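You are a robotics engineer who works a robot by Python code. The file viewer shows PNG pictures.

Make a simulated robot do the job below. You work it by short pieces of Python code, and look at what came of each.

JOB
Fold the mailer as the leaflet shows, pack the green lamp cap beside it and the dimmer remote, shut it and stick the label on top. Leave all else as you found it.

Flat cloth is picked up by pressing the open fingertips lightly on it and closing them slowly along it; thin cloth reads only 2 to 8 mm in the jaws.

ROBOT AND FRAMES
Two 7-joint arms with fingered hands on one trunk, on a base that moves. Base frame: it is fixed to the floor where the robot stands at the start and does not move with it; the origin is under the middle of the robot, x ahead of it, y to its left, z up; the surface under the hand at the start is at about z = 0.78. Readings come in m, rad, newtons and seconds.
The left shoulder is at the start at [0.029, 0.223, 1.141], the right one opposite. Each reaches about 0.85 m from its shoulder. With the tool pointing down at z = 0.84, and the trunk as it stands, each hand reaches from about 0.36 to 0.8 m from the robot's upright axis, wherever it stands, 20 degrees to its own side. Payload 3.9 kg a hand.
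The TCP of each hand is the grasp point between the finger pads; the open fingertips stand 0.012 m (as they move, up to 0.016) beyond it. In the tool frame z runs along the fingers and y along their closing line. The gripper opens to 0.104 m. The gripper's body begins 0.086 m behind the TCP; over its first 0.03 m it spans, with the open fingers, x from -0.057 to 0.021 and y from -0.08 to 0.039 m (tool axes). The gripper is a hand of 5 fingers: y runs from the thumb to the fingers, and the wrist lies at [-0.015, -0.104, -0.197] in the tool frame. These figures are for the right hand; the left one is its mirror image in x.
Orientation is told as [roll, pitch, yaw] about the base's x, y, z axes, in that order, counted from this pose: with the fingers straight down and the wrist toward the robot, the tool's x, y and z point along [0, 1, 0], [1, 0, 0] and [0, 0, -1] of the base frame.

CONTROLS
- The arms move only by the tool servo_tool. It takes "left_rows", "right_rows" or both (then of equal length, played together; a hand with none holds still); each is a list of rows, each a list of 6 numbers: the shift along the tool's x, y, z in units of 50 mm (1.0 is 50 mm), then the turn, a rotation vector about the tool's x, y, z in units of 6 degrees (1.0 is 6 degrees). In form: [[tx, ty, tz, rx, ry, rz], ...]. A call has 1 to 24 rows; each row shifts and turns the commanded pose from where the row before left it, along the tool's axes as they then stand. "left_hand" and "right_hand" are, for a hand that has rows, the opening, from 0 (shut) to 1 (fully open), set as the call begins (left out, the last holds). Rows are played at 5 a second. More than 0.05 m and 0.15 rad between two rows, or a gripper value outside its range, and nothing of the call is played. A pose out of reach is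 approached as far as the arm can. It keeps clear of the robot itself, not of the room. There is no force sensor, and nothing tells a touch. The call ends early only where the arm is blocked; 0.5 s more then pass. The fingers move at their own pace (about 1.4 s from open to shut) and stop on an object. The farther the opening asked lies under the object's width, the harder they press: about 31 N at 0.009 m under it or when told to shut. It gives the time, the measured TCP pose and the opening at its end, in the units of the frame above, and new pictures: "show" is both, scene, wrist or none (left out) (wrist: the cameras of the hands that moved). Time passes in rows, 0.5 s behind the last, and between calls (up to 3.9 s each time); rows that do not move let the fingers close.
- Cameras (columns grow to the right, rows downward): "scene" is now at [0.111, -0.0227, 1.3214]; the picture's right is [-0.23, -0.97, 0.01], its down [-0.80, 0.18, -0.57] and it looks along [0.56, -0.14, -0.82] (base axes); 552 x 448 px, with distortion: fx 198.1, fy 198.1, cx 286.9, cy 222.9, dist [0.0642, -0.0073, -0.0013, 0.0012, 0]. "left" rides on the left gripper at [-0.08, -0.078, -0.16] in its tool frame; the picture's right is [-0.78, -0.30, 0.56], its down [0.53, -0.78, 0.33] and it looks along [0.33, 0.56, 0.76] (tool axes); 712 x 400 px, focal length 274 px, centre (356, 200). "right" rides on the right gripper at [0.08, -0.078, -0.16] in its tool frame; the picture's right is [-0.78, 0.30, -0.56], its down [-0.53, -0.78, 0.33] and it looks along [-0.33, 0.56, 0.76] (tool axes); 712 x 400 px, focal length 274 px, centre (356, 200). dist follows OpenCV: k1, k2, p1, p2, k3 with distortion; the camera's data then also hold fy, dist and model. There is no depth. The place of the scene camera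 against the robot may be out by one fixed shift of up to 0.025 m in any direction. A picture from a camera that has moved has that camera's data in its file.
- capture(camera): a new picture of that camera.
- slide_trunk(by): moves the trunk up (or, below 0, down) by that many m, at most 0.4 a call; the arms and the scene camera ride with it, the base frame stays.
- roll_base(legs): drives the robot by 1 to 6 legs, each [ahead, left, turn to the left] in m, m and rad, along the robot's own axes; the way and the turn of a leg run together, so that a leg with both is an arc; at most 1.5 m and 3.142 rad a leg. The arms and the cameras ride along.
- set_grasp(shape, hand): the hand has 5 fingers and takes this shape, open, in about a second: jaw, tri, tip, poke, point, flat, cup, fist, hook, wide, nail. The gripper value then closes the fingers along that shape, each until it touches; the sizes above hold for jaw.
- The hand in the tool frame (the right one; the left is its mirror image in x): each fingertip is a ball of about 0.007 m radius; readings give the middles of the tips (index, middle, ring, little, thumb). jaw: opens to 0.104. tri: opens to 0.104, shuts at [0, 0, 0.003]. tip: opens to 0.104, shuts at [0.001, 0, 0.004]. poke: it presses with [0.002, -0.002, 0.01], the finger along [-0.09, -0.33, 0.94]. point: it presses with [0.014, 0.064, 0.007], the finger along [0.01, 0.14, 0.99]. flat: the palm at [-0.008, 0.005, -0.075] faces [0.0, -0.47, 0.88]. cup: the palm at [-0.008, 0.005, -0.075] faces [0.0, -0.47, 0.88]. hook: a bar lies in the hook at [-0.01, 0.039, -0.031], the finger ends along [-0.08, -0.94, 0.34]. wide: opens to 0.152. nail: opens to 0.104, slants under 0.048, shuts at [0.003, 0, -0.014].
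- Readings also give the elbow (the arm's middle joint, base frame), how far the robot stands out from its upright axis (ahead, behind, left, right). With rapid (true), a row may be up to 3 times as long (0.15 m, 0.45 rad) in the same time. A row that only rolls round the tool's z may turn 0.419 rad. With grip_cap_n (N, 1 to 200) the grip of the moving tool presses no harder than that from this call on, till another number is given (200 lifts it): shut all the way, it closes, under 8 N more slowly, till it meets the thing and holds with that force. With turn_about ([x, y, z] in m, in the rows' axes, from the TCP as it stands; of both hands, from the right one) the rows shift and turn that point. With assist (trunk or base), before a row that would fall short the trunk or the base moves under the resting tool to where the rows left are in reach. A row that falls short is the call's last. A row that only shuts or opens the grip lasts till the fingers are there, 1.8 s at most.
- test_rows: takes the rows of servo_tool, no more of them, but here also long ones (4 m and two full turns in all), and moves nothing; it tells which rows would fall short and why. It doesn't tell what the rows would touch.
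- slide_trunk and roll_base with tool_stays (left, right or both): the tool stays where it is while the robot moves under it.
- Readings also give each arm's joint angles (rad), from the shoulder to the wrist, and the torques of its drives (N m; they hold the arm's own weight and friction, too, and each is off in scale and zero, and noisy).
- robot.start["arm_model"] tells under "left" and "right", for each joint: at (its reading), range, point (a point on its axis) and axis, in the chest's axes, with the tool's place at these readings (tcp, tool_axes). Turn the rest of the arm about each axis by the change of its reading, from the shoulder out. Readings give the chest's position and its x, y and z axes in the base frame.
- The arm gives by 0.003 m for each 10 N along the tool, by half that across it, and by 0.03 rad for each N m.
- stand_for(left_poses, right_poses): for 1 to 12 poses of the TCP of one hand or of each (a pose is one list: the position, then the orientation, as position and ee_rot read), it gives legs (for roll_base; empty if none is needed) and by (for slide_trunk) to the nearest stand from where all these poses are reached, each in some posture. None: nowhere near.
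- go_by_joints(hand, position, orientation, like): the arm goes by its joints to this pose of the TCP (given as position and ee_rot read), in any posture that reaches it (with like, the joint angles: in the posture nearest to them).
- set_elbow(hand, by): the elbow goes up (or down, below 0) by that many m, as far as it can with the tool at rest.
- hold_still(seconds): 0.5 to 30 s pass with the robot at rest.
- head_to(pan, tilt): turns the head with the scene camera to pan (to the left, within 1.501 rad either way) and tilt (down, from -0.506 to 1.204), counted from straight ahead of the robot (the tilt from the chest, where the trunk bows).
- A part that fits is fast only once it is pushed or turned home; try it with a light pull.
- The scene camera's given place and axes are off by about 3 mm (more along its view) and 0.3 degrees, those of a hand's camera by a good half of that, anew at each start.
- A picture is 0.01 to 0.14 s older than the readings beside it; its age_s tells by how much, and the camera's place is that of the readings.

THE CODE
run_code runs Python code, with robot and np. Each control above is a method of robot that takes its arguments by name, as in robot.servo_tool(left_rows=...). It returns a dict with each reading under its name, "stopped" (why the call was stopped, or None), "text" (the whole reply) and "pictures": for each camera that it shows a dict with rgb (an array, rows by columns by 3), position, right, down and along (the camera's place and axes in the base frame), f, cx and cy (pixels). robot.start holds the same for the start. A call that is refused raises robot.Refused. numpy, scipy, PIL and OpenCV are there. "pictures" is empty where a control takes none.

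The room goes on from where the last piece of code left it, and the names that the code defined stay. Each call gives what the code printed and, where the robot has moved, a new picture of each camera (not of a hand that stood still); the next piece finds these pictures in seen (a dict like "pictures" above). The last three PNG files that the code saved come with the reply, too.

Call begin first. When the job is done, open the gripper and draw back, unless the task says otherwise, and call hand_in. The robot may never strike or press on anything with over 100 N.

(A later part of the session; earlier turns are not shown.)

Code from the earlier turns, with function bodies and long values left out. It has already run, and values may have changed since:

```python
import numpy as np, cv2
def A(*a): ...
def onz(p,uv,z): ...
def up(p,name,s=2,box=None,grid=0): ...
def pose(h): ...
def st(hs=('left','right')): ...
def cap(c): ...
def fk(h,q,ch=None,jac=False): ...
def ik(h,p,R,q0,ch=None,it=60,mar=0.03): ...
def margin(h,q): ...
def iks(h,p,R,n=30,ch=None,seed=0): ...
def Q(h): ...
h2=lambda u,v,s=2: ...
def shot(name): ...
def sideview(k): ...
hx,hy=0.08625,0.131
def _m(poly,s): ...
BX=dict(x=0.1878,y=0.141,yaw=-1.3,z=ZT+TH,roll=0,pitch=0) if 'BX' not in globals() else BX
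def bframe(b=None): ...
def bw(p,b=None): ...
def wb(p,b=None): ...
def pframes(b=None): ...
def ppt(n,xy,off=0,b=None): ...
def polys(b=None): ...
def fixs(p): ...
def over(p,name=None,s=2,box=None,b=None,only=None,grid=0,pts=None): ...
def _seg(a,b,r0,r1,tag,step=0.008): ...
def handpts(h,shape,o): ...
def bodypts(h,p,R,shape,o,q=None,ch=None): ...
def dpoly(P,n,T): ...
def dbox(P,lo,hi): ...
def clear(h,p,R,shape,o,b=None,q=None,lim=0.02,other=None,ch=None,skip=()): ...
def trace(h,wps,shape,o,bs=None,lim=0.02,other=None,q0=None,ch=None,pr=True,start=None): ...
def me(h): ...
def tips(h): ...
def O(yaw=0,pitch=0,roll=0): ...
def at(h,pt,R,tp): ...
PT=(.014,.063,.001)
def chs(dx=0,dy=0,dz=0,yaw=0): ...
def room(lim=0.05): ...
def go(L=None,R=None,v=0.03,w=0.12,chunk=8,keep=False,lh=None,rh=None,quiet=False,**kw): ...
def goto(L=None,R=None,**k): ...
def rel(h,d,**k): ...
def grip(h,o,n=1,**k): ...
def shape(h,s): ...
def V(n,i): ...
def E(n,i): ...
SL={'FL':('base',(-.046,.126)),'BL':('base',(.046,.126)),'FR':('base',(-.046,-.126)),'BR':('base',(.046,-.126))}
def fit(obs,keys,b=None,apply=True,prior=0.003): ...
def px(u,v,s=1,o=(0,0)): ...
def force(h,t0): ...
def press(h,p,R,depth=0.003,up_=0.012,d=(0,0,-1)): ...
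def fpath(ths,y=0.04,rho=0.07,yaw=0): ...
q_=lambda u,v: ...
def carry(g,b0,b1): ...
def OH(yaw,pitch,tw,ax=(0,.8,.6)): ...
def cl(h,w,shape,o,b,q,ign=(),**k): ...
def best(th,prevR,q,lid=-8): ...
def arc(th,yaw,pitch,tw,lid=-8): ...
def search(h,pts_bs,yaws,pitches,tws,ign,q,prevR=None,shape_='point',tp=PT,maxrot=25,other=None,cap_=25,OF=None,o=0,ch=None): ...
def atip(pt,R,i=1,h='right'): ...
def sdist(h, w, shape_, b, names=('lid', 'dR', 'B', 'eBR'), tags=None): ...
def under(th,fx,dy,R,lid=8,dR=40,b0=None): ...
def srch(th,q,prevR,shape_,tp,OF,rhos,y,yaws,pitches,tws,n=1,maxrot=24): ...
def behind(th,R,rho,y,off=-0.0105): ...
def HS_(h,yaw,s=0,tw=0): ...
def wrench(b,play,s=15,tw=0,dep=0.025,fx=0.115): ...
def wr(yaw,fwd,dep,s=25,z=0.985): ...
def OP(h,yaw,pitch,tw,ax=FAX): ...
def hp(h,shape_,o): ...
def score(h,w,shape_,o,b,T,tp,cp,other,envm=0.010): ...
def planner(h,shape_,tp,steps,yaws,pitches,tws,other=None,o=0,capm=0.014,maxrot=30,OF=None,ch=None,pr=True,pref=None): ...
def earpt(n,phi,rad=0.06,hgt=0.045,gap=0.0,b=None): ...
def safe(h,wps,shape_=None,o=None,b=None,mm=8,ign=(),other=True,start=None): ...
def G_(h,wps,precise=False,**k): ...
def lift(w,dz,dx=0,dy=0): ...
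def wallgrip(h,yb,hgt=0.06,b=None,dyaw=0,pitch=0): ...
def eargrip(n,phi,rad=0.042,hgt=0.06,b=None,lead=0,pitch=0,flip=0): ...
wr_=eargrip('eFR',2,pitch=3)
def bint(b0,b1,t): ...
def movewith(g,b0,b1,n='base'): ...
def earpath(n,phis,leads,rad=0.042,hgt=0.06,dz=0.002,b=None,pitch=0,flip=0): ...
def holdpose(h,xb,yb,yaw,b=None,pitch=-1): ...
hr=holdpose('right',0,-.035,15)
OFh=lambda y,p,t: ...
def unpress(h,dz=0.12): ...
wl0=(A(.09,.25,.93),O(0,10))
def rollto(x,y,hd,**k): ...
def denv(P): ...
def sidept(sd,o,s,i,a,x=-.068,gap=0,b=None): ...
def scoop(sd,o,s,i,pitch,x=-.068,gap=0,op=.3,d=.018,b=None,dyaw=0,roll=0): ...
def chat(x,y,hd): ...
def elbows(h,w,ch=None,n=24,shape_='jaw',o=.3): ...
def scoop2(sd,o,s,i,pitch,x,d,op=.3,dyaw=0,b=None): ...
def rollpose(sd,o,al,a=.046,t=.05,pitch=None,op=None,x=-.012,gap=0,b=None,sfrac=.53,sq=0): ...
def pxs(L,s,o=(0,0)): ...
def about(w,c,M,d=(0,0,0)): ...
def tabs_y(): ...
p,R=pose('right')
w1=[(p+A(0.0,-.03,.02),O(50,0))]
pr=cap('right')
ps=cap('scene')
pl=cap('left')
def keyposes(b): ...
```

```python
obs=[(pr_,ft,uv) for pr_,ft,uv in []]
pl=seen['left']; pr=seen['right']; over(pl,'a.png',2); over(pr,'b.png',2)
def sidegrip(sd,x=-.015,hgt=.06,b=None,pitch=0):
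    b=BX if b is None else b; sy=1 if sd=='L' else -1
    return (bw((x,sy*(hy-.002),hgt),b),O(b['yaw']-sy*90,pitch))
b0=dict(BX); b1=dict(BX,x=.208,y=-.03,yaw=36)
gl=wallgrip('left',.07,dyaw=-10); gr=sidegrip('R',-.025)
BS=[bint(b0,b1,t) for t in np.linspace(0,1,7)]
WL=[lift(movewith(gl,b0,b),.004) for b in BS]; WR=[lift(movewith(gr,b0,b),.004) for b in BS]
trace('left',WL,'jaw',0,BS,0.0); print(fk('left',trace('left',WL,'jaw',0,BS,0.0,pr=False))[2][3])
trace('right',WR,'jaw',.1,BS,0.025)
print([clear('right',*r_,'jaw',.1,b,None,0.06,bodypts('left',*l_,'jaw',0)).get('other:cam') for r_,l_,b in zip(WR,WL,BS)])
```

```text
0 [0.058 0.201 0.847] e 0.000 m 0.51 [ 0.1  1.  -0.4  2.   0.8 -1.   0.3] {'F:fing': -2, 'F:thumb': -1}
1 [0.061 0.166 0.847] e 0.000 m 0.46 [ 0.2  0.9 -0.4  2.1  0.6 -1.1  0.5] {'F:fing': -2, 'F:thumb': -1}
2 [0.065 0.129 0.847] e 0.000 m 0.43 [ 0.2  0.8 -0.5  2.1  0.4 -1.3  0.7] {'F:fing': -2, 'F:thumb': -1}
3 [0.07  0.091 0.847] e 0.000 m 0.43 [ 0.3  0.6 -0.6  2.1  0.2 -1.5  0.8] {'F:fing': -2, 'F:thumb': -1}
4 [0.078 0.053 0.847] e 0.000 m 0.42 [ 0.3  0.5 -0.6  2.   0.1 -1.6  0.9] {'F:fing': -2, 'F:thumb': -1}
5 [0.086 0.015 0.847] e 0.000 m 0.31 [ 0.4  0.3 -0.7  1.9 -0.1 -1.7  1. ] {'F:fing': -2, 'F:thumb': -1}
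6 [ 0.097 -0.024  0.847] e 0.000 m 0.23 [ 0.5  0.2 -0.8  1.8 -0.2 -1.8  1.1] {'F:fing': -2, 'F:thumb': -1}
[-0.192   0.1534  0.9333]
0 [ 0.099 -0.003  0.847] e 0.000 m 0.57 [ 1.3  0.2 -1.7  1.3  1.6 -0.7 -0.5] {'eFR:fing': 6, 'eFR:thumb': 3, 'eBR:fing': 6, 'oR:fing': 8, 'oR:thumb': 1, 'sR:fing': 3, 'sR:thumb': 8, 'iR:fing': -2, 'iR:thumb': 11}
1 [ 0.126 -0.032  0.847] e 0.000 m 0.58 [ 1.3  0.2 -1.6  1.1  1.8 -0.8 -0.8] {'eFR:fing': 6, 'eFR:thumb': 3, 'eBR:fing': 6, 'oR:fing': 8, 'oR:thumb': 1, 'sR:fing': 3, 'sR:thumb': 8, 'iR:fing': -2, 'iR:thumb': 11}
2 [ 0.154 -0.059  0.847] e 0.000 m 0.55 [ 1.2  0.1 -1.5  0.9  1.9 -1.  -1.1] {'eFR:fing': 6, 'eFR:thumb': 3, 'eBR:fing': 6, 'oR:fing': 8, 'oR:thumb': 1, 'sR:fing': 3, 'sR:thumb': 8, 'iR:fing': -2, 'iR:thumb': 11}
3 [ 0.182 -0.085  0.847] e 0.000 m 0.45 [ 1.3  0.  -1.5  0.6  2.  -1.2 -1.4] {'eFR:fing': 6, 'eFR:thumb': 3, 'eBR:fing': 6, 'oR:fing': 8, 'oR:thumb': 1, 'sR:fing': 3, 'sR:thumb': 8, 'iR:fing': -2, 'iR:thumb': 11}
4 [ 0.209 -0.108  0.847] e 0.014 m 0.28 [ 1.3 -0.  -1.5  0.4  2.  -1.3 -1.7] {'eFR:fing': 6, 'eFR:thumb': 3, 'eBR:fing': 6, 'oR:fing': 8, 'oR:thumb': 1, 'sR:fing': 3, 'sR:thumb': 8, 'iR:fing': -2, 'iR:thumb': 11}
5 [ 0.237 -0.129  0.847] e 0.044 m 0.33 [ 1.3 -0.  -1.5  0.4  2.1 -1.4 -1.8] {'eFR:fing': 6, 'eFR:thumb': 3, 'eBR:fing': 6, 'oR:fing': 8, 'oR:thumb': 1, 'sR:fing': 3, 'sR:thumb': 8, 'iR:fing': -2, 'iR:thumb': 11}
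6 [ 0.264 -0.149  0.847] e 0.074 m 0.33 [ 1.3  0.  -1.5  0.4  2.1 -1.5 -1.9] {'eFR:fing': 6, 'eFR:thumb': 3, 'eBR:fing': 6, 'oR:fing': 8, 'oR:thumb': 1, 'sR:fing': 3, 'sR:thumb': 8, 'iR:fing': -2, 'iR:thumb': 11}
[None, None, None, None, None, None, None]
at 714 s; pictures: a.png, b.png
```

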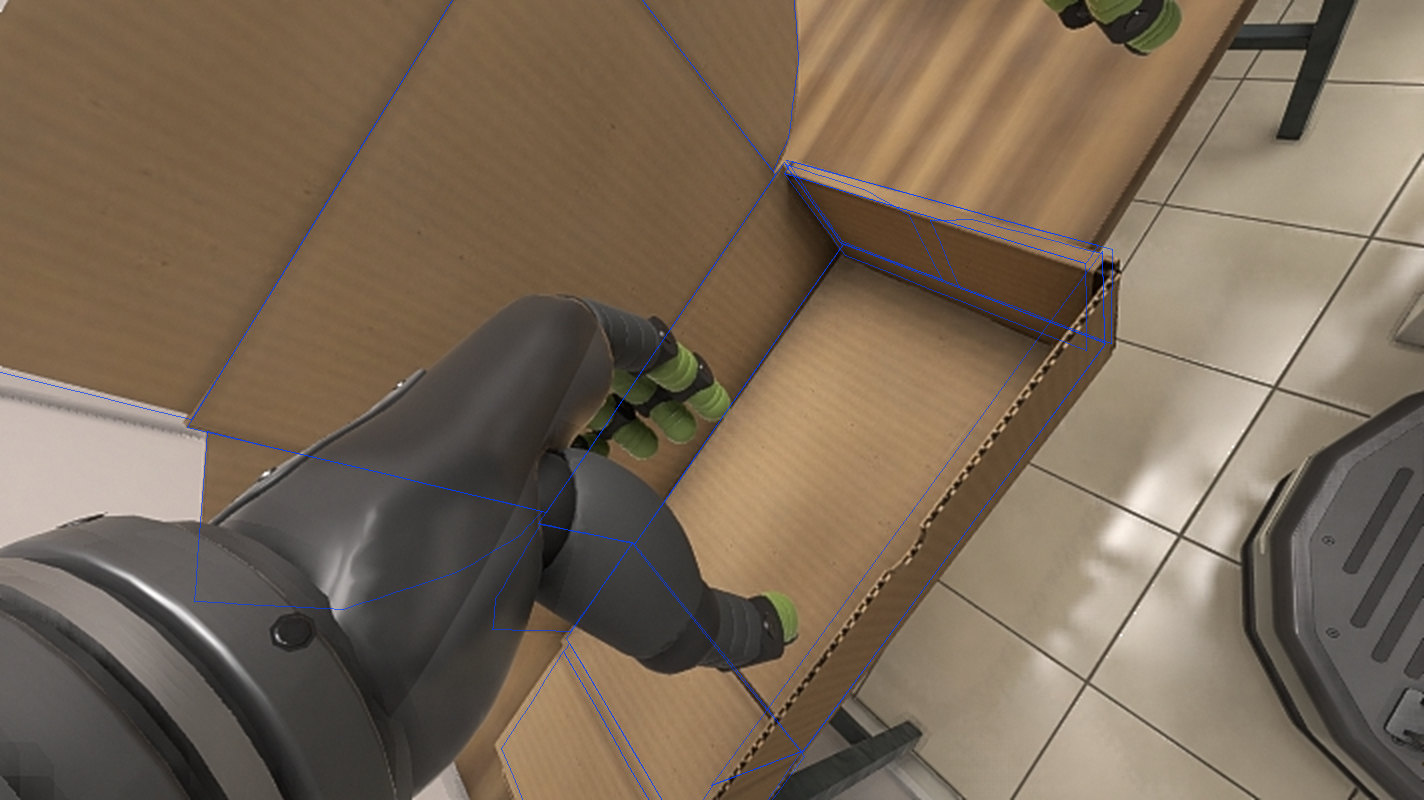

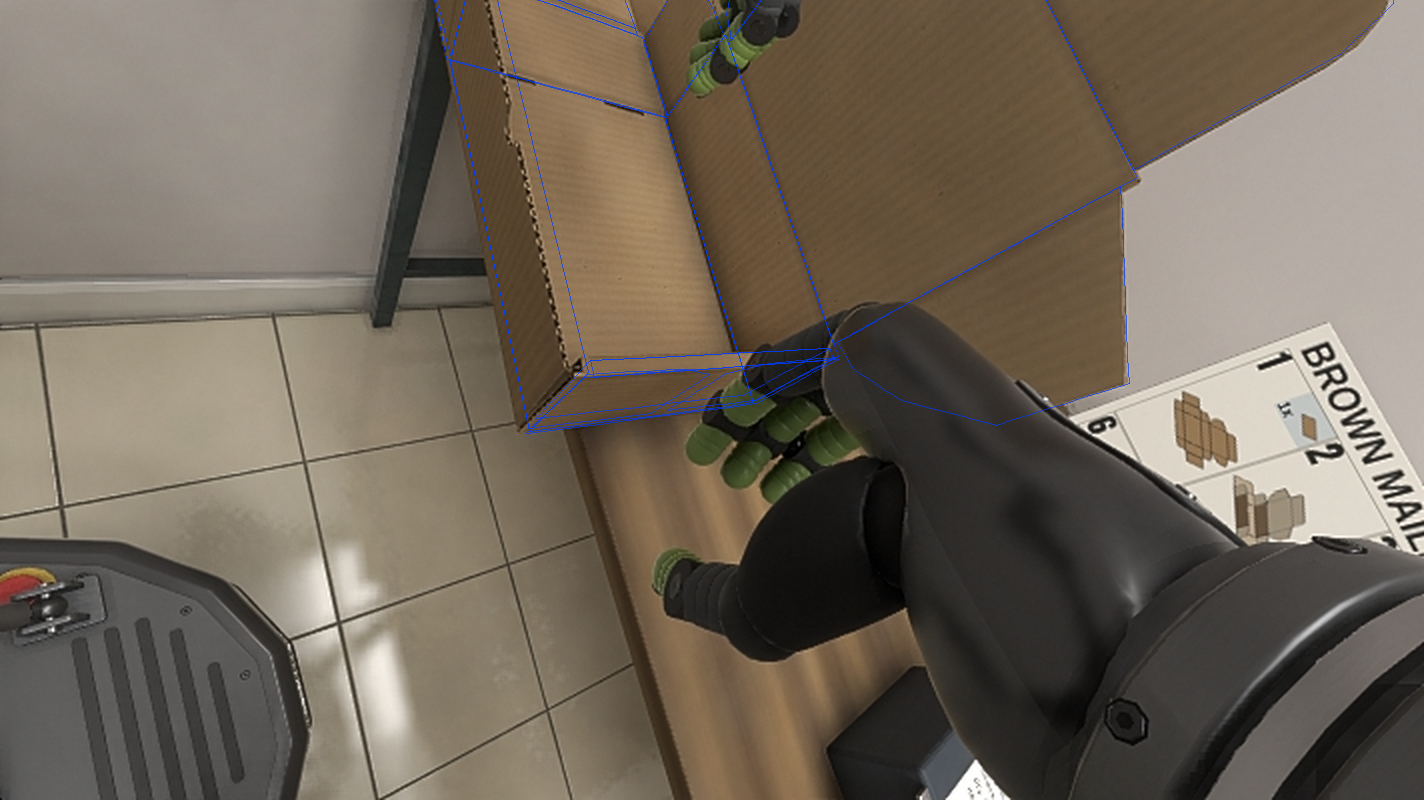

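```python
BX.update(x=BX['x']-.003,F=88.5)
wp=(A(0.02,-.24,.99),O(40,5)); safe('right',[wp]); go(R=[wp],chunk=4)
b0=dict(BX); b1=dict(BX,x=.208,y=-.03,yaw=36)
gl=wallgrip('left',.05,dyaw=-10)
safe('left',[lift(gl,.075),gl],'jaw',.35,mm=5); go(L=[lift(gl,.075)],lh=.35,chunk=3); goto(L=[gl],v=0.015,quiet=True); grip('left',0,3,grip_cap_n=28)
BS=[bint(b0,b1,t) for t in np.linspace(0,1,7)]
WL=[lift(movewith(gl,b0,b),.006) for b in BS]
go(L=WL[:4],v=0.012,w=0.05)
pr=cap('right'); over(pr,'a.png',2,b=BS[3]); ps=cap('scene'); over(ps,'b.png',4,(150,120,400,300),b=BS[3])
```

```text
right at [ 0.0177 -0.2413  0.9885] err [-2.3 -1.3 -1.5] [ 0.2  0.1 -0.1] w 0.0303 elb [-0.18 -0.62  1.19] {'left:wallL': 43}
left at [0.0487 0.1819 0.9165] err [-2.2  0.2 -1.5] [-0.   0.2  0.2] w 0.0341 elb [-0.29  0.4   1.08] {'left:wallL': 18}
left at [0.0724 0.0707 0.8497] err [ 0.1 -1.   0.7] [ 0.   0.2 -0.2] w 0.0 elb [-0.24  0.27  0.96]
at 727 s; pictures: scene, right, left, a.png, b.png
```

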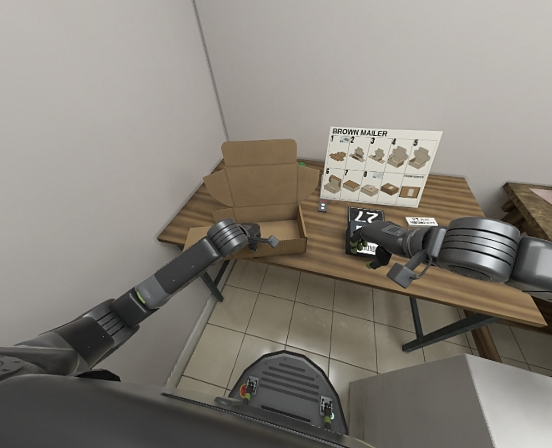

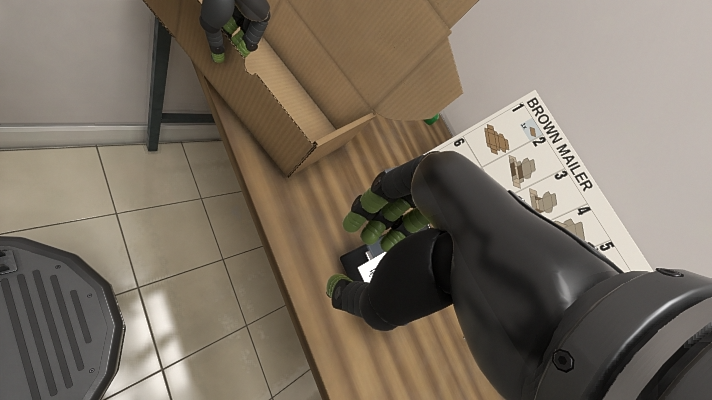

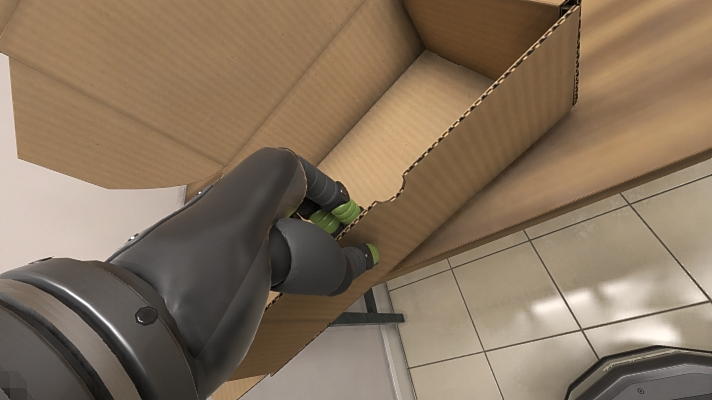

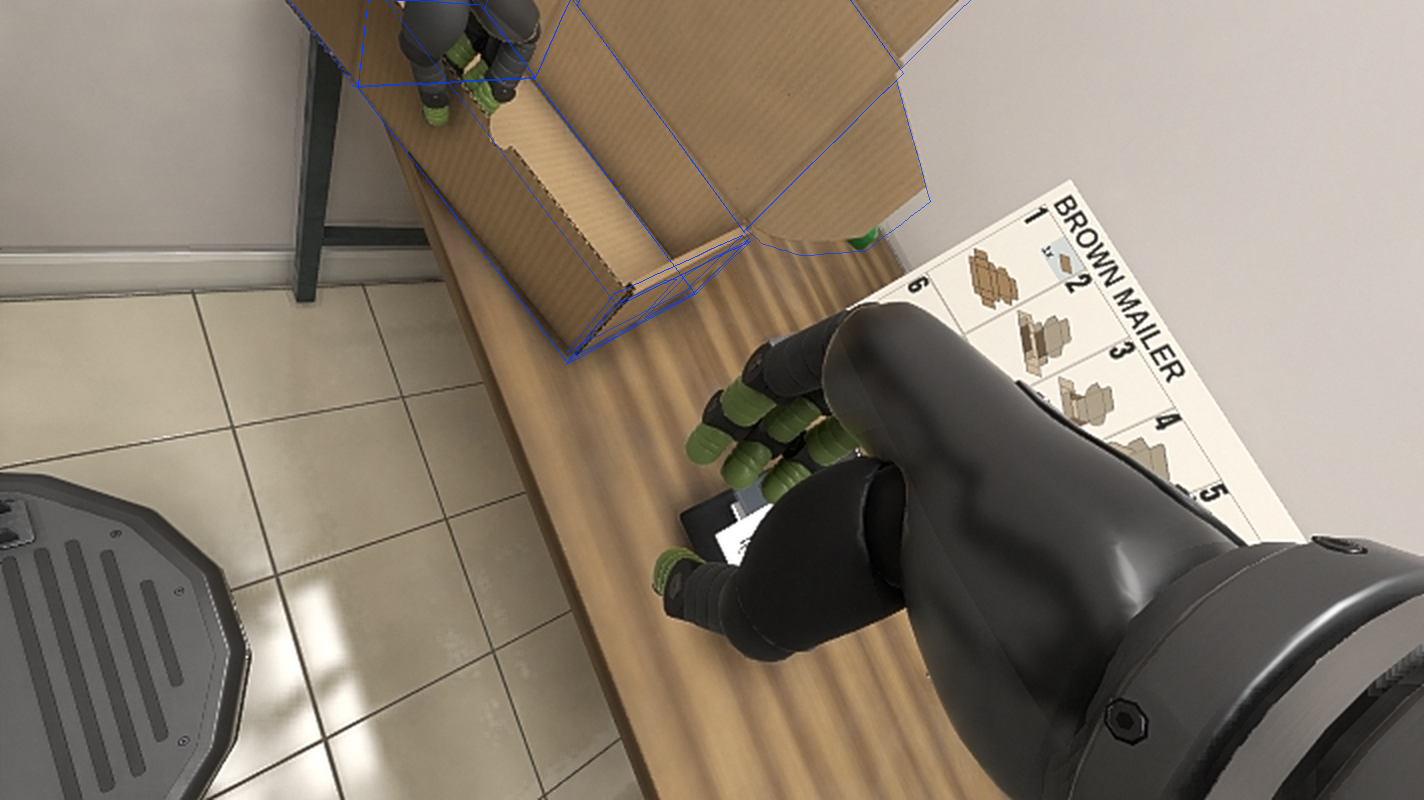

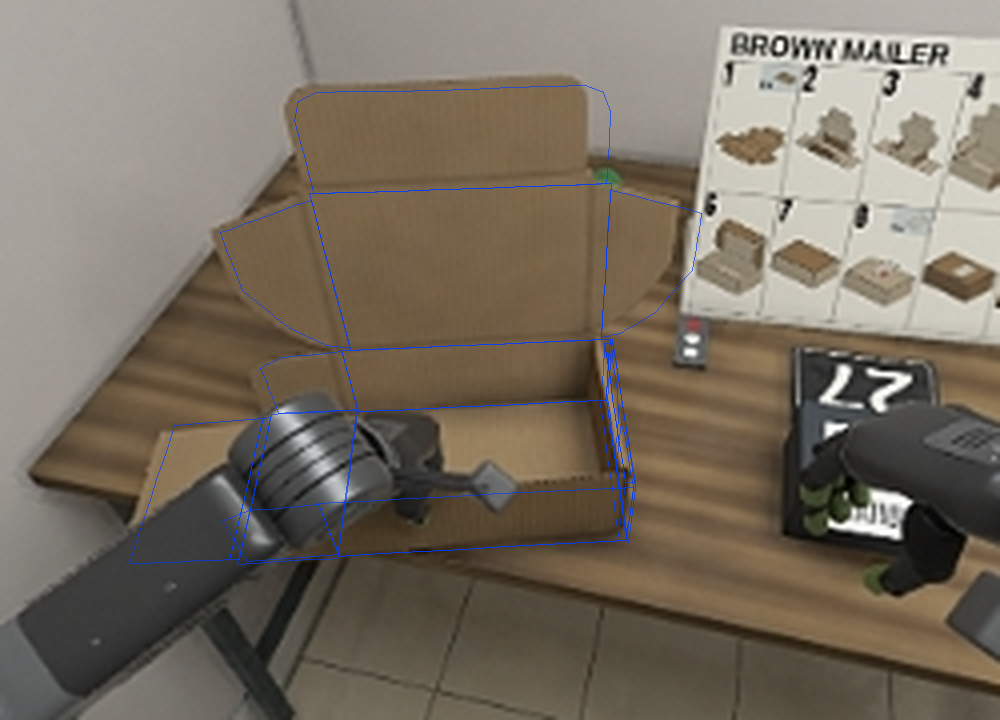

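```python
RM=onz(fixs(ps),pxs([(673,364),(705,366),(709,318),(678,316)],4,(150,120)),0.79); print(RM, wb(RM,b1)[:,:2])
go(L=WL[4:],v=0.012,w=0.05); rel('left',(0,0,-.006),v=0.004,quiet=True); BX.update(b1)
grip('left',.35,3); rel('left',(0,0,.07),v=0.02,quiet=True)
pr=cap('right'); over(pr,'a.png',2); ps=cap('scene'); over(ps,'b.png',4,(150,120,400,300)); pl=cap('left'); over(pl,'c.png',2)
```

```text
[[ 0.3477 -0.1214  0.79  ]
 [ 0.3514 -0.1556  0.79  ]
 [ 0.429  -0.1542  0.79  ]
 [ 0.4255 -0.1191  0.79  ]] [[ 0.0593 -0.1561]
 [ 0.0422 -0.1859]
 [ 0.1058 -0.2303]
 [ 0.1236 -0.2   ]]
left at [ 0.1084 -0.0409  0.8465] err [ 1.6  0.9 -2.5] [ 0.2 -0.1  0.2] w 0.0 elb [-0.18  0.14  0.94]
at 735 s; pictures: scene, left, a.png, b.png, c.png
```

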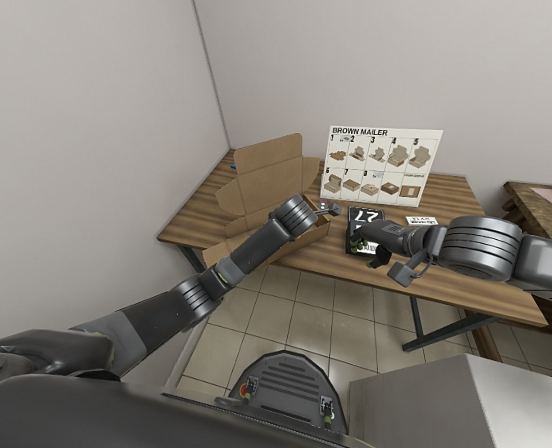

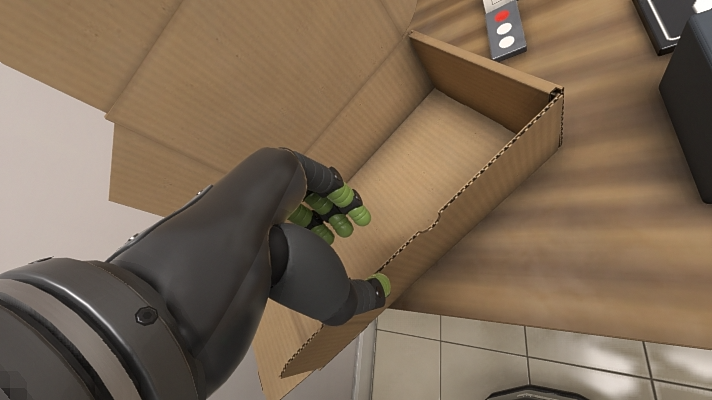

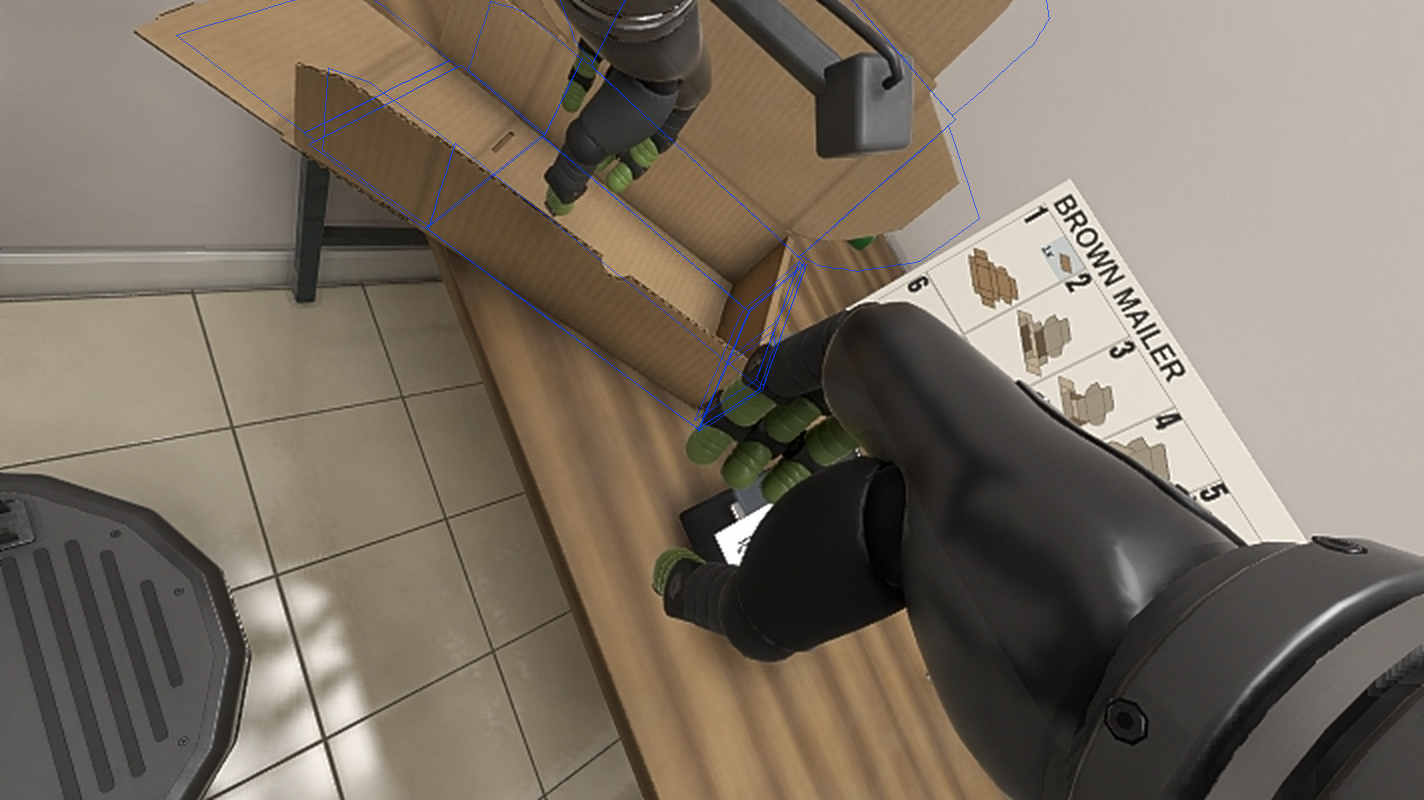

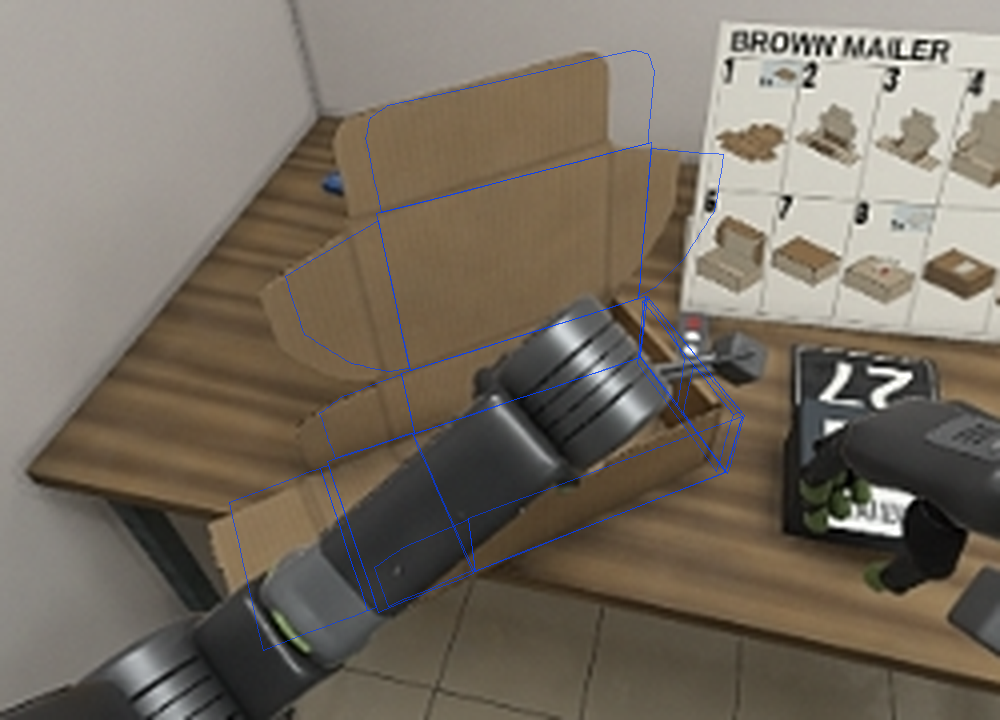

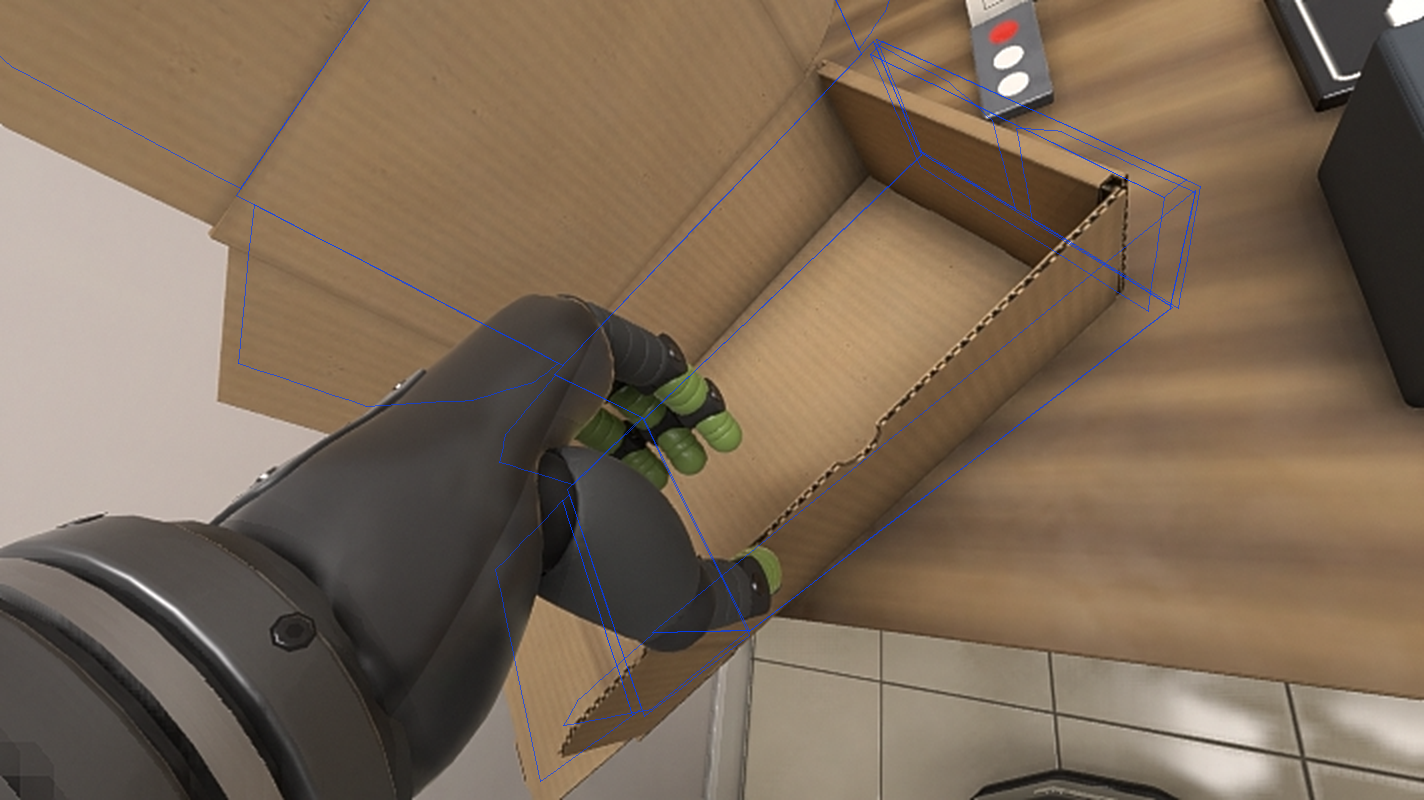

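```python
obs=[(pr,V('iL',1),px(135,32,2)),(pr,SL['BL'],px(503,142,2)),(pr,V('eFL',2),px(298,63,2)),(pr,V('dR',4),px(958,182,2)),(pl,V('F',1),px(1122,188,2)),(pl,V('F',0),px(1119,292,2)),(pl,V('dL',4),px(218,400,2)),(pl,V('eFL',2),px(563,753,2)),(pl,V('lid',2),px(211,236,2)),(pr,V('oL',1),px(281,137,2))]
BX.update(x=.195,y=-.007,yaw=40)
fit(obs,['x','y','yaw','F','B','eFL'])
wl0=(A(-.02,.12,.93),O(20,10)); q=trace('left',[wl0],'jaw',.35); safe('left',[wl0]); go(L=[wl0],chunk=3); shape('left','point'); grip('left',0,3)
hr=holdpose('right',-.002,-.05,0)
print({k:v for k,v in clear('right',*hr,'jaw',.7,None,ik('right',*hr,Q('right'))[0],0.03).items() if k[:2] not in ('ba','ta')},margin('right',ik('right',*hr,Q('right'))[0]))
safe('right',[lift(hr,.13),lift(hr,.02)],'jaw',.7,mm=6); go(R=[lift(hr,.13)],rh=.7); press('right',*hr,depth=0.008); othR=me('right')
pr=cap('right'); over(pr,'a.png',2); pl=cap('left'); over(pl,'b.png',2)
```

```text
fit {'x': 0.2047, 'y': -0.0125, 'yaw': 40.9, 'F': 87.8, 'B': 87.1, 'eFL': -1.5} res px [0.3 0.7 1.  0.8 0.6 2.9 1.4 2.1 0.8 1.8]
0 [-0.02  0.12  0.93] e 0.019 m 0.03 [ 0.2  0.7 -0.6  2.5 -0.  -1.8  1.1] {}
Traceback (most recent call last):
  File "code175", line 4, in <module>
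    wl0=(A(-.02,.12,.93),O(20,10)); q=trace('left',[wl0],'jaw',.35); safe('left',[wl0]); go(L=[wl0],chunk=3); shape('left','point'); grip('left',0,3)
                                                                     ~~~~^^^^^^^^^^^^^^
RuntimeError: unsafe {} {'reach0'}
at 735 s; pictures: none, as the robot has not moved
```

```python
hr=holdpose('right',-.002,-.05,0); othR=bodypts('right',*hr,'jaw',.7,ik('right',*hr,Q('right'))[0])
stepsFL=[earpt('eFL',p_,0.062,0.016 if p_<80 else .03,g_) for p_,g_ in ((0,.012),(0,0),(20,0),(40,0),(60,0),(80,0),(97,0),(113,0),(129,0))]
WFL=planner('left','point',PT,stepsFL,range(-75,31,15),(-15,0,15,30),(-60,-30,0,30,60),othR)
bF=dict(BX,eFL=86)
stepsBL=[earpt('eBL',p_,0.062,0.016,g_,bF) for p_,g_ in ((0,.010),(0,0),(15,0),(30,0),(45,0),(60,0),(75,0),(90,0),(105,0),(117,0),(130,0))]
WBL=planner('left','point',PT,stepsBL,range(-105,-14,15),(-15,0,15,30),(-60,-30,0,30,60),othR)
```

```text
0 (0, 30, 0) [-0.058  0.076  0.768] (24, 'oL:fing', 0.41)
1 (0, 30, 0) [-0.049  0.084  0.768] (16, 'oL:fing', 0.42)
2 (0, 30, 0) [-0.032  0.097  0.769] (12, 'iL:curl', 0.44)
3 (-15, 15, 0) [-0.012  0.12   0.785] (16, 'oL:fing', 0.37)
4 (-15, 15, 0) [0.01  0.12  0.786] (13, 'table:fing', 0.42)
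5 (-15, 15, 0) [0.03  0.112 0.8  ] (18, 'eFL:fing', 0.42)
6 (-15, 15, 0) [0.044 0.1   0.8  ] (16, 'eFL:fing', 0.45)
7 (-15, 15, 0) [0.054 0.086 0.8  ] (14, 'eFL:fing', 0.47)
8 (-30, 15, 0) [0.069 0.083 0.8  ] (14, 'eFL:fing', 0.58)
0 (-60, 15, 0) [0.141 0.262 0.783] (10, 'table:fing', 0.89)
1 (-60, 15, 0) [0.134 0.256 0.783] (10, 'eBL:fing', 0.89)
2 (-60, 15, 0) [0.121 0.245 0.784] (12, 'table:fing', 0.87)
3 (-60, 15, 0) [0.111 0.232 0.785] (13, 'table:fing', 0.87)
4 (-60, 15, 0) [0.106 0.217 0.786] (13, 'table:fing', 0.87)
5 (-60, 15, 0) [0.104 0.2   0.786] (14, 'table:fing', 0.88)
6 (-60, 15, 0) [0.107 0.184 0.787] (14, 'table:fing', 0.91)
7 (-60, 15, 0) [0.114 0.169 0.787] (15, 'table:fing', 0.93)
8 (-45, 15, 0) [0.11  0.15  0.787] (15, 'table:fing', 0.94)
9 (-45, 15, 0) [0.12  0.142 0.787] (14, 'table:fing', 0.97)
10 (-30, 15, 0) [0.12  0.126 0.786] (14, 'eFL:thumb', 0.82)
at 735 s; pictures: none, as the robot has not moved
```

```python
w0=WFL[0]; ap=[(A(.03,.04,.92),O(15,15)),lift(w0,.11,-.01,-.01)]
q=trace('left',ap+[w0],'point',0,None,0.03); print(fk('left',q)[2][3])
shape('left','point'); grip('left',0,3)
safe('left',ap+[w0],mm=8); go(L=ap,chunk=3)
safe('right',[lift(hr,.13),lift(hr,.02)],'jaw',.7,mm=6); go(R=[lift(hr,.13)],rh=.7); press('right',*hr,depth=0.008); othR=me('right')
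goto(L=[w0],chunk=3,v=0.02)
pr=cap('right'); over(pr,'a.png',2); pl=cap('left'); over(pl,'b.png',2)
```

```text
0 [0.03 0.04 0.92] e 0.000 m 0.07 [ 0.3  0.5 -0.8  2.4 -0.3 -1.8  1. ] {}
1 [-0.068  0.066  0.878] e 0.003 m 0.03 [-0.1  1.  -1.1  2.5 -0.8 -1.3  1.5] {}
2 [-0.058  0.076  0.768] e 0.000 m 0.09 [-0.1  0.9 -1.1  2.1 -1.  -1.1  1.7] {'eFL:fing': 10, 'oL:fing': 18}
[-0.3607  0.3487  0.9975]
Traceback (most recent call last):
  File "code177", line 4, in <module>
    safe('left',ap+[w0],mm=8); go(L=ap,chunk=3)
    ~~~~^^^^^^^^^^^^^^^^^^^^^
RuntimeError: unsafe {} {'reach1'}
at 737 s; pictures: scene, left
```

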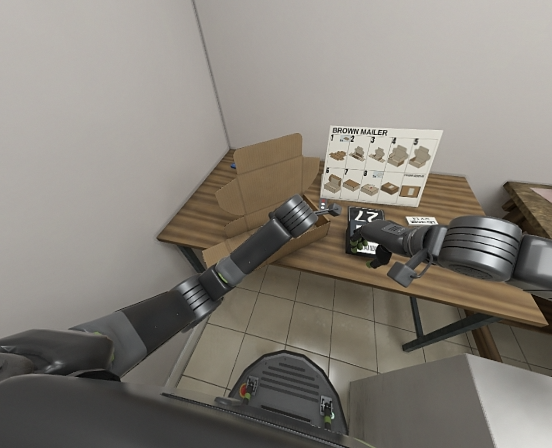

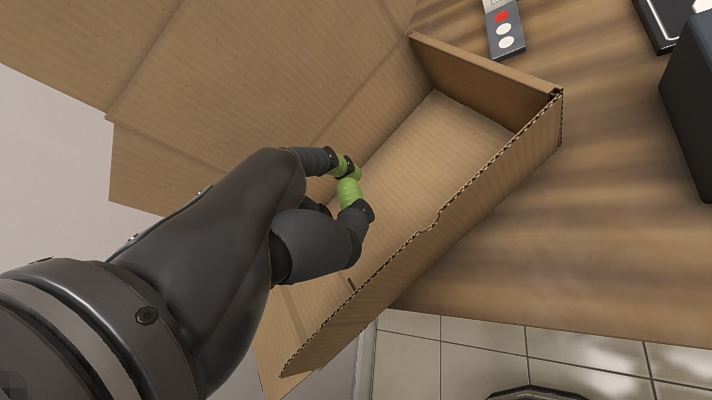

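```python
rollto(-0.44,-0.112,0.0); st()
othR=bodypts('right',*hr,'jaw',.7,ik('right',*hr,Q('right'))[0]); print(margin('right',ik('right',*hr,Q('right'))[0]),ik('right',*hr,Q('right'))[1])
WFL=planner('left','point',PT,stepsFL,range(-75,31,15),(-15,0,15,30),(-60,-30,0,30,60),othR)
w0=WFL[0]; ap=[lift(w0,.13,.01,-.01),lift(w0,.05,-.005,-.005)]
q=trace('left',ap+WFL,'point',0,[BX,BX]+[s_[1] for s_ in stepsFL],0.01); print(fk('left',q)[2][3])
```

```text
[] [-0.4445, -0.1099, 0.001]
left p [ 0.0229 -0.0376  0.9133] rpy [ 0.2 -0.1 26.2] w 0.0 point q [ 0.58  0.1  -0.73  1.86 -0.16 -1.95  1.05] elb [-0.242  0.132  0.954]
right p [-0.0662 -0.2399  0.9896] rpy [ 0.3 -5.1 39.9] w 0.0303 jaw q [ 1.39  1.08 -1.53  2.34  0.96 -0.94  0.73] elb [-0.258 -0.609  1.188]
t 739.0 base [-0.4445, -0.1099, 0.001] chest [-0.4664, -0.1102, 1.2202]
0.03 0.05989742836386423
0 (-15, 15, 30) [-0.041  0.113  0.79 ] (16, 'arm', 0.48)
1 (-15, 15, 30) [-0.032  0.121  0.791] (12, 'eFL:fing', 0.5)
2 (-15, 15, 30) [-0.015  0.135  0.792] (14, 'arm', 0.56)
3 (-15, 15, 30) [0.006 0.142 0.792] (16, 'oL:fing', 0.62)
4 (-15, 15, 30) [0.027 0.142 0.793] (13, 'table:fing', 0.69)
5 (-15, 15, 30) [0.047 0.134 0.807] (18, 'eFL:fing', 0.71)
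6 (-15, 15, 30) [0.062 0.123 0.808] (16, 'eFL:fing', 0.75)
7 (-15, 15, 30) [0.072 0.108 0.808] (14, 'eFL:fing', 0.77)
8 (-15, 15, 30) [0.077 0.092 0.807] (12, 'eFL:fing', 0.79)
0 [-0.031  0.103  0.92 ] e 0.000 m 0.11 [ 0.3  1.1 -0.7  2.3  0.4 -0.9  0.3] {}
1 [-0.046  0.108  0.84 ] e 0.000 m 0.22 [ 0.1  1.  -0.7  2.2  0.2 -0.7  0.3] {}
2 [-0.041  0.113  0.79 ] e 0.000 m 0.38 [ 0.1  0.9 -0.7  2.   0.1 -0.6  0.3] {}
3 [-0.032  0.121  0.791] e 0.000 m 0.50 [ 0.1  1.  -0.7  2.   0.2 -0.6  0.3] {'eFL:fing': 0}
4 [-0.015  0.135  0.792] e 0.000 m 0.53 [ 0.2  1.  -0.7  2.   0.2 -0.5  0.3] {'eFL:fing': 0, 'oL:fing': 9}
5 [0.006 0.142 0.792] e 0.000 m 0.59 [ 0.2  1.  -0.8  1.9  0.3 -0.5  0.2] {'eFL:fing': 0}
6 [0.027 0.142 0.793] e 0.000 m 0.65 [ 0.3  0.9 -0.8  1.8  0.4 -0.5  0.2] {'eFL:fing': 0}
7 [0.047 0.134 0.807] e 0.000 m 0.70 [ 0.4  0.9 -0.9  1.8  0.4 -0.6  0.2] {'eFL:fing': 0}
8 [0.062 0.123 0.808] e 0.000 m 0.75 [ 0.5  0.9 -0.9  1.8  0.4 -0.6  0.1] {'eFL:fing': 0}
9 [0.072 0.108 0.808] e 0.000 m 0.77 [ 0.5  0.8 -0.9  1.7  0.4 -0.6  0.1] {'eFL:fing': 0}
10 [0.077 0.092 0.807] e 0.000 m 0.79 [ 0.5  0.8 -0.9  1.7  0.4 -0.6  0.1] {'eFL:fing': 0}
[-0.3027  0.3318  1.0087]
at 739 s; pictures: scene, right, left
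```

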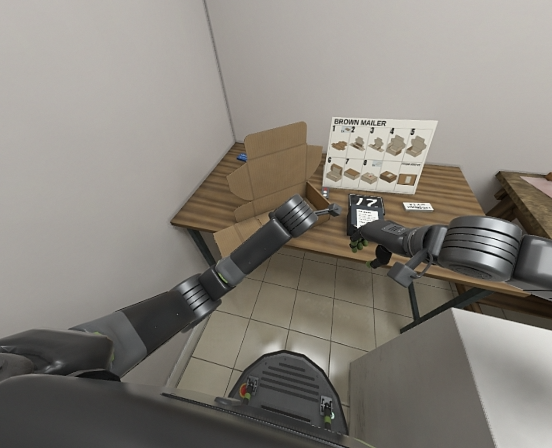

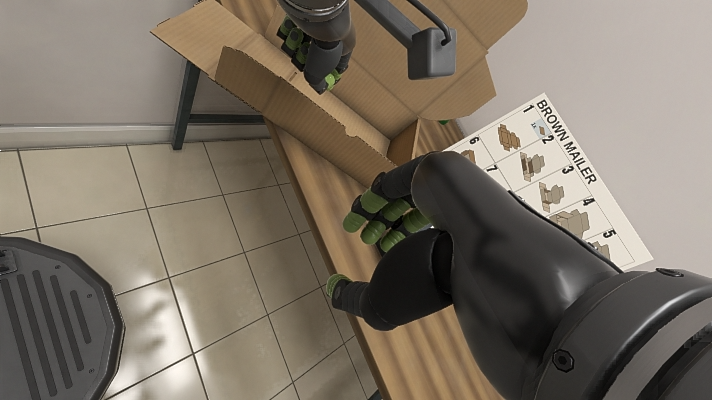

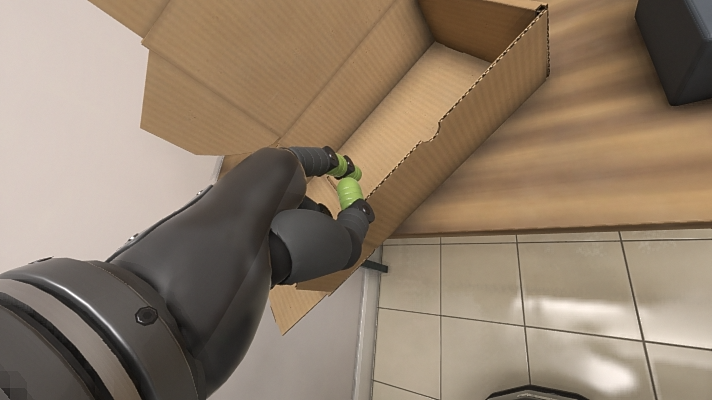

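```python
for yb,yw in ((-.05,0),(-.04,-15),(-.03,-20)):
    h_=holdpose('right',-.002,yb,yw); print(yb,yw,h_[0],{k:v for k,v in clear('right',*h_,'jaw',.65,None,None,0.025).items() if k[:2] not in ('ba','ta')})
    for stn in ((-.4445,-.11,0),(-.41,-.11,0.1),(-.40,-.11,0)):
        print('  ',stn,[(e[0],e[3]['cab'],e[3]['block'],e[1].tolist()) for e in elbows('right',h_,chat(*stn),10)[:1]])
```

```text
-0.05 0 [ 0.2359 -0.0516  0.7945] {'eBR:palm': 22, 'oR:palm': 24, 'sR:fing': 19, 'sR:palm': 15, 'iR:fing': 16, 'iR:palm': 14}
   (-0.4445, -0.11, 0) []
   (-0.41, -0.11, 0.1) [(0.25, 131, 121, [1.0, -0.1, -0.4, 0.5, 0.5, -0.9, -0.4])]
   (-0.4, -0.11, 0) [(0.14, 164, 128, [1.1, -0.3, -0.6, 0.2, -2.4, 0.7, 2.7])]
-0.04 -15 [ 0.2294 -0.044   0.7945] {'sR:fing': 23, 'sR:palm': 20, 'iR:fing': 17, 'iR:palm': 18}
   (-0.4445, -0.11, 0) []
   (-0.41, -0.11, 0.1) [(0.43, 147, 142, [1.2, 0.0, -1.7, 0.7, -2.0, 0.6, -2.6])]
   (-0.4, -0.11, 0) [(0.25, 143, 142, [1.2, -0.1, -1.6, 0.5, -2.1, 0.7, -2.8])]
-0.03 -20 [ 0.2228 -0.0365  0.7945] {'iR:fing': 24}
   (-0.4445, -0.11, 0) []
   (-0.41, -0.11, 0.1) [(0.42, 134, 147, [1.2, 0.0, -1.6, 0.7, -2.2, 0.7, -2.4])]
   (-0.4, -0.11, 0) [(0.26, 134, 148, [1.1, -0.1, -1.4, 0.6, -2.4, 0.7, -2.6])]
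at 739 s; pictures: none, as the robot has not moved
```

```python
rollto(-0.385,-0.108,0.2); print(room(.1))
hr=holdpose('right',-.002,-.04,-8); q=iks('right',*hr,10)[0][1]; othR=bodypts('right',*hr,'jaw',.68,q)
WFL=planner('left','point',PT,stepsFL,range(-75,31,15),(-15,0,15,30),(-60,-30,0,30,60),othR)
w0=WFL[0]; ap=[lift(w0,.13,.02,-.0),lift(w0,.05,-.005,-.005)]
q=trace('left',ap+WFL,'point',0,[BX,BX]+[s_[1] for s_ in stepsFL],0.01); print(fk('left',q)[2][3])
trace('right',[lift(hr,.13),lift(hr,.0)],'jaw',.68)
```

```text
[] [-0.3819, -0.1077, 0.191]
{}
0 (-15, 30, 60) [-0.019  0.124  0.798] (13, 'eFL:curl', 0.54)
1 (-15, 30, 60) [-0.01   0.132  0.798] (13, 'arm', 0.56)
2 (-15, 30, 60) [0.006 0.146 0.799] (14, 'arm', 0.61)
3 (-15, 30, 60) [0.027 0.153 0.8  ] (15, 'iL:thumb', 0.67)
4 (-15, 30, 60) [0.049 0.153 0.8  ] (13, 'table:fing', 0.73)
5 (-15, 30, 60) [0.069 0.145 0.815] (20, 'eFL:fing', 0.74)
6 (-15, 30, 60) [0.083 0.133 0.815] (18, 'eFL:fing', 0.77)
7 (-15, 30, 60) [0.093 0.119 0.815] (16, 'eFL:fing', 0.79)
8 (-15, 30, 60) [0.099 0.102 0.815] (13, 'eFL:fing', 0.8)
0 [0.001 0.124 0.928] e 0.000 m 0.12 [ 0.6  1.1 -1.2  2.3 -0.  -0.5  0.1] {'wallL:upper': 8, 'wallL:fore': 3}
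1 [-0.024  0.119  0.848] e 0.000 m 0.26 [ 0.3  1.  -1.1  2.1 -0.4 -0.4  0.3] {}
2 [-0.019  0.124  0.798] e 0.000 m 0.42 [ 0.2  0.9 -1.   2.  -0.5 -0.3  0.3] {}
3 [-0.01   0.132  0.798] e 0.000 m 0.56 [ 0.2  1.  -1.   2.  -0.5 -0.3  0.3] {'eFL:fing': 0}
4 [0.006 0.146 0.799] e 0.000 m 0.59 [ 0.3  1.  -1.   1.9 -0.5 -0.2  0.3] {'eFL:fing': 0, 'oL:fing': 9}
5 [0.027 0.153 0.8  ] e 0.000 m 0.64 [ 0.4  0.9 -1.1  1.8 -0.4 -0.2  0.3] {'eFL:fing': 0}
6 [0.049 0.153 0.8  ] e 0.000 m 0.70 [ 0.5  0.9 -1.1  1.8 -0.4 -0.2  0.3] {'eFL:fing': 0}
7 [0.069 0.145 0.815] e 0.000 m 0.73 [ 0.6  0.9 -1.2  1.8 -0.3 -0.2  0.3] {'eFL:fing': 0}
8 [0.083 0.133 0.815] e 0.000 m 0.77 [ 0.6  0.9 -1.3  1.7 -0.3 -0.3  0.3] {'eFL:fing': 0}
9 [0.093 0.119 0.815] e 0.000 m 0.79 [ 0.7  0.8 -1.3  1.7 -0.2 -0.3  0.3] {'eFL:fing': 0}
10 [0.099 0.102 0.815] e 0.000 m 0.80 [ 0.7  0.8 -1.3  1.7 -0.2 -0.3  0.3] {'eFL:fing': 0}
[-0.2969  0.3553  1.0311]
0 [ 0.229 -0.044  0.924] e 0.000 m 0.24 [ 1.4  0.4 -1.5  1.3  1.  -0.9  0.6] {}
1 [ 0.229 -0.044  0.794] e 0.000 m 0.68 [ 1.2  0.3 -1.6  1.   0.9 -0.7  0.6] {'base:fing': 0, 'base:thumb': 2, 'table:fing': 2, 'table:thumb': 5}
at 741 s; pictures: scene, right, left
```

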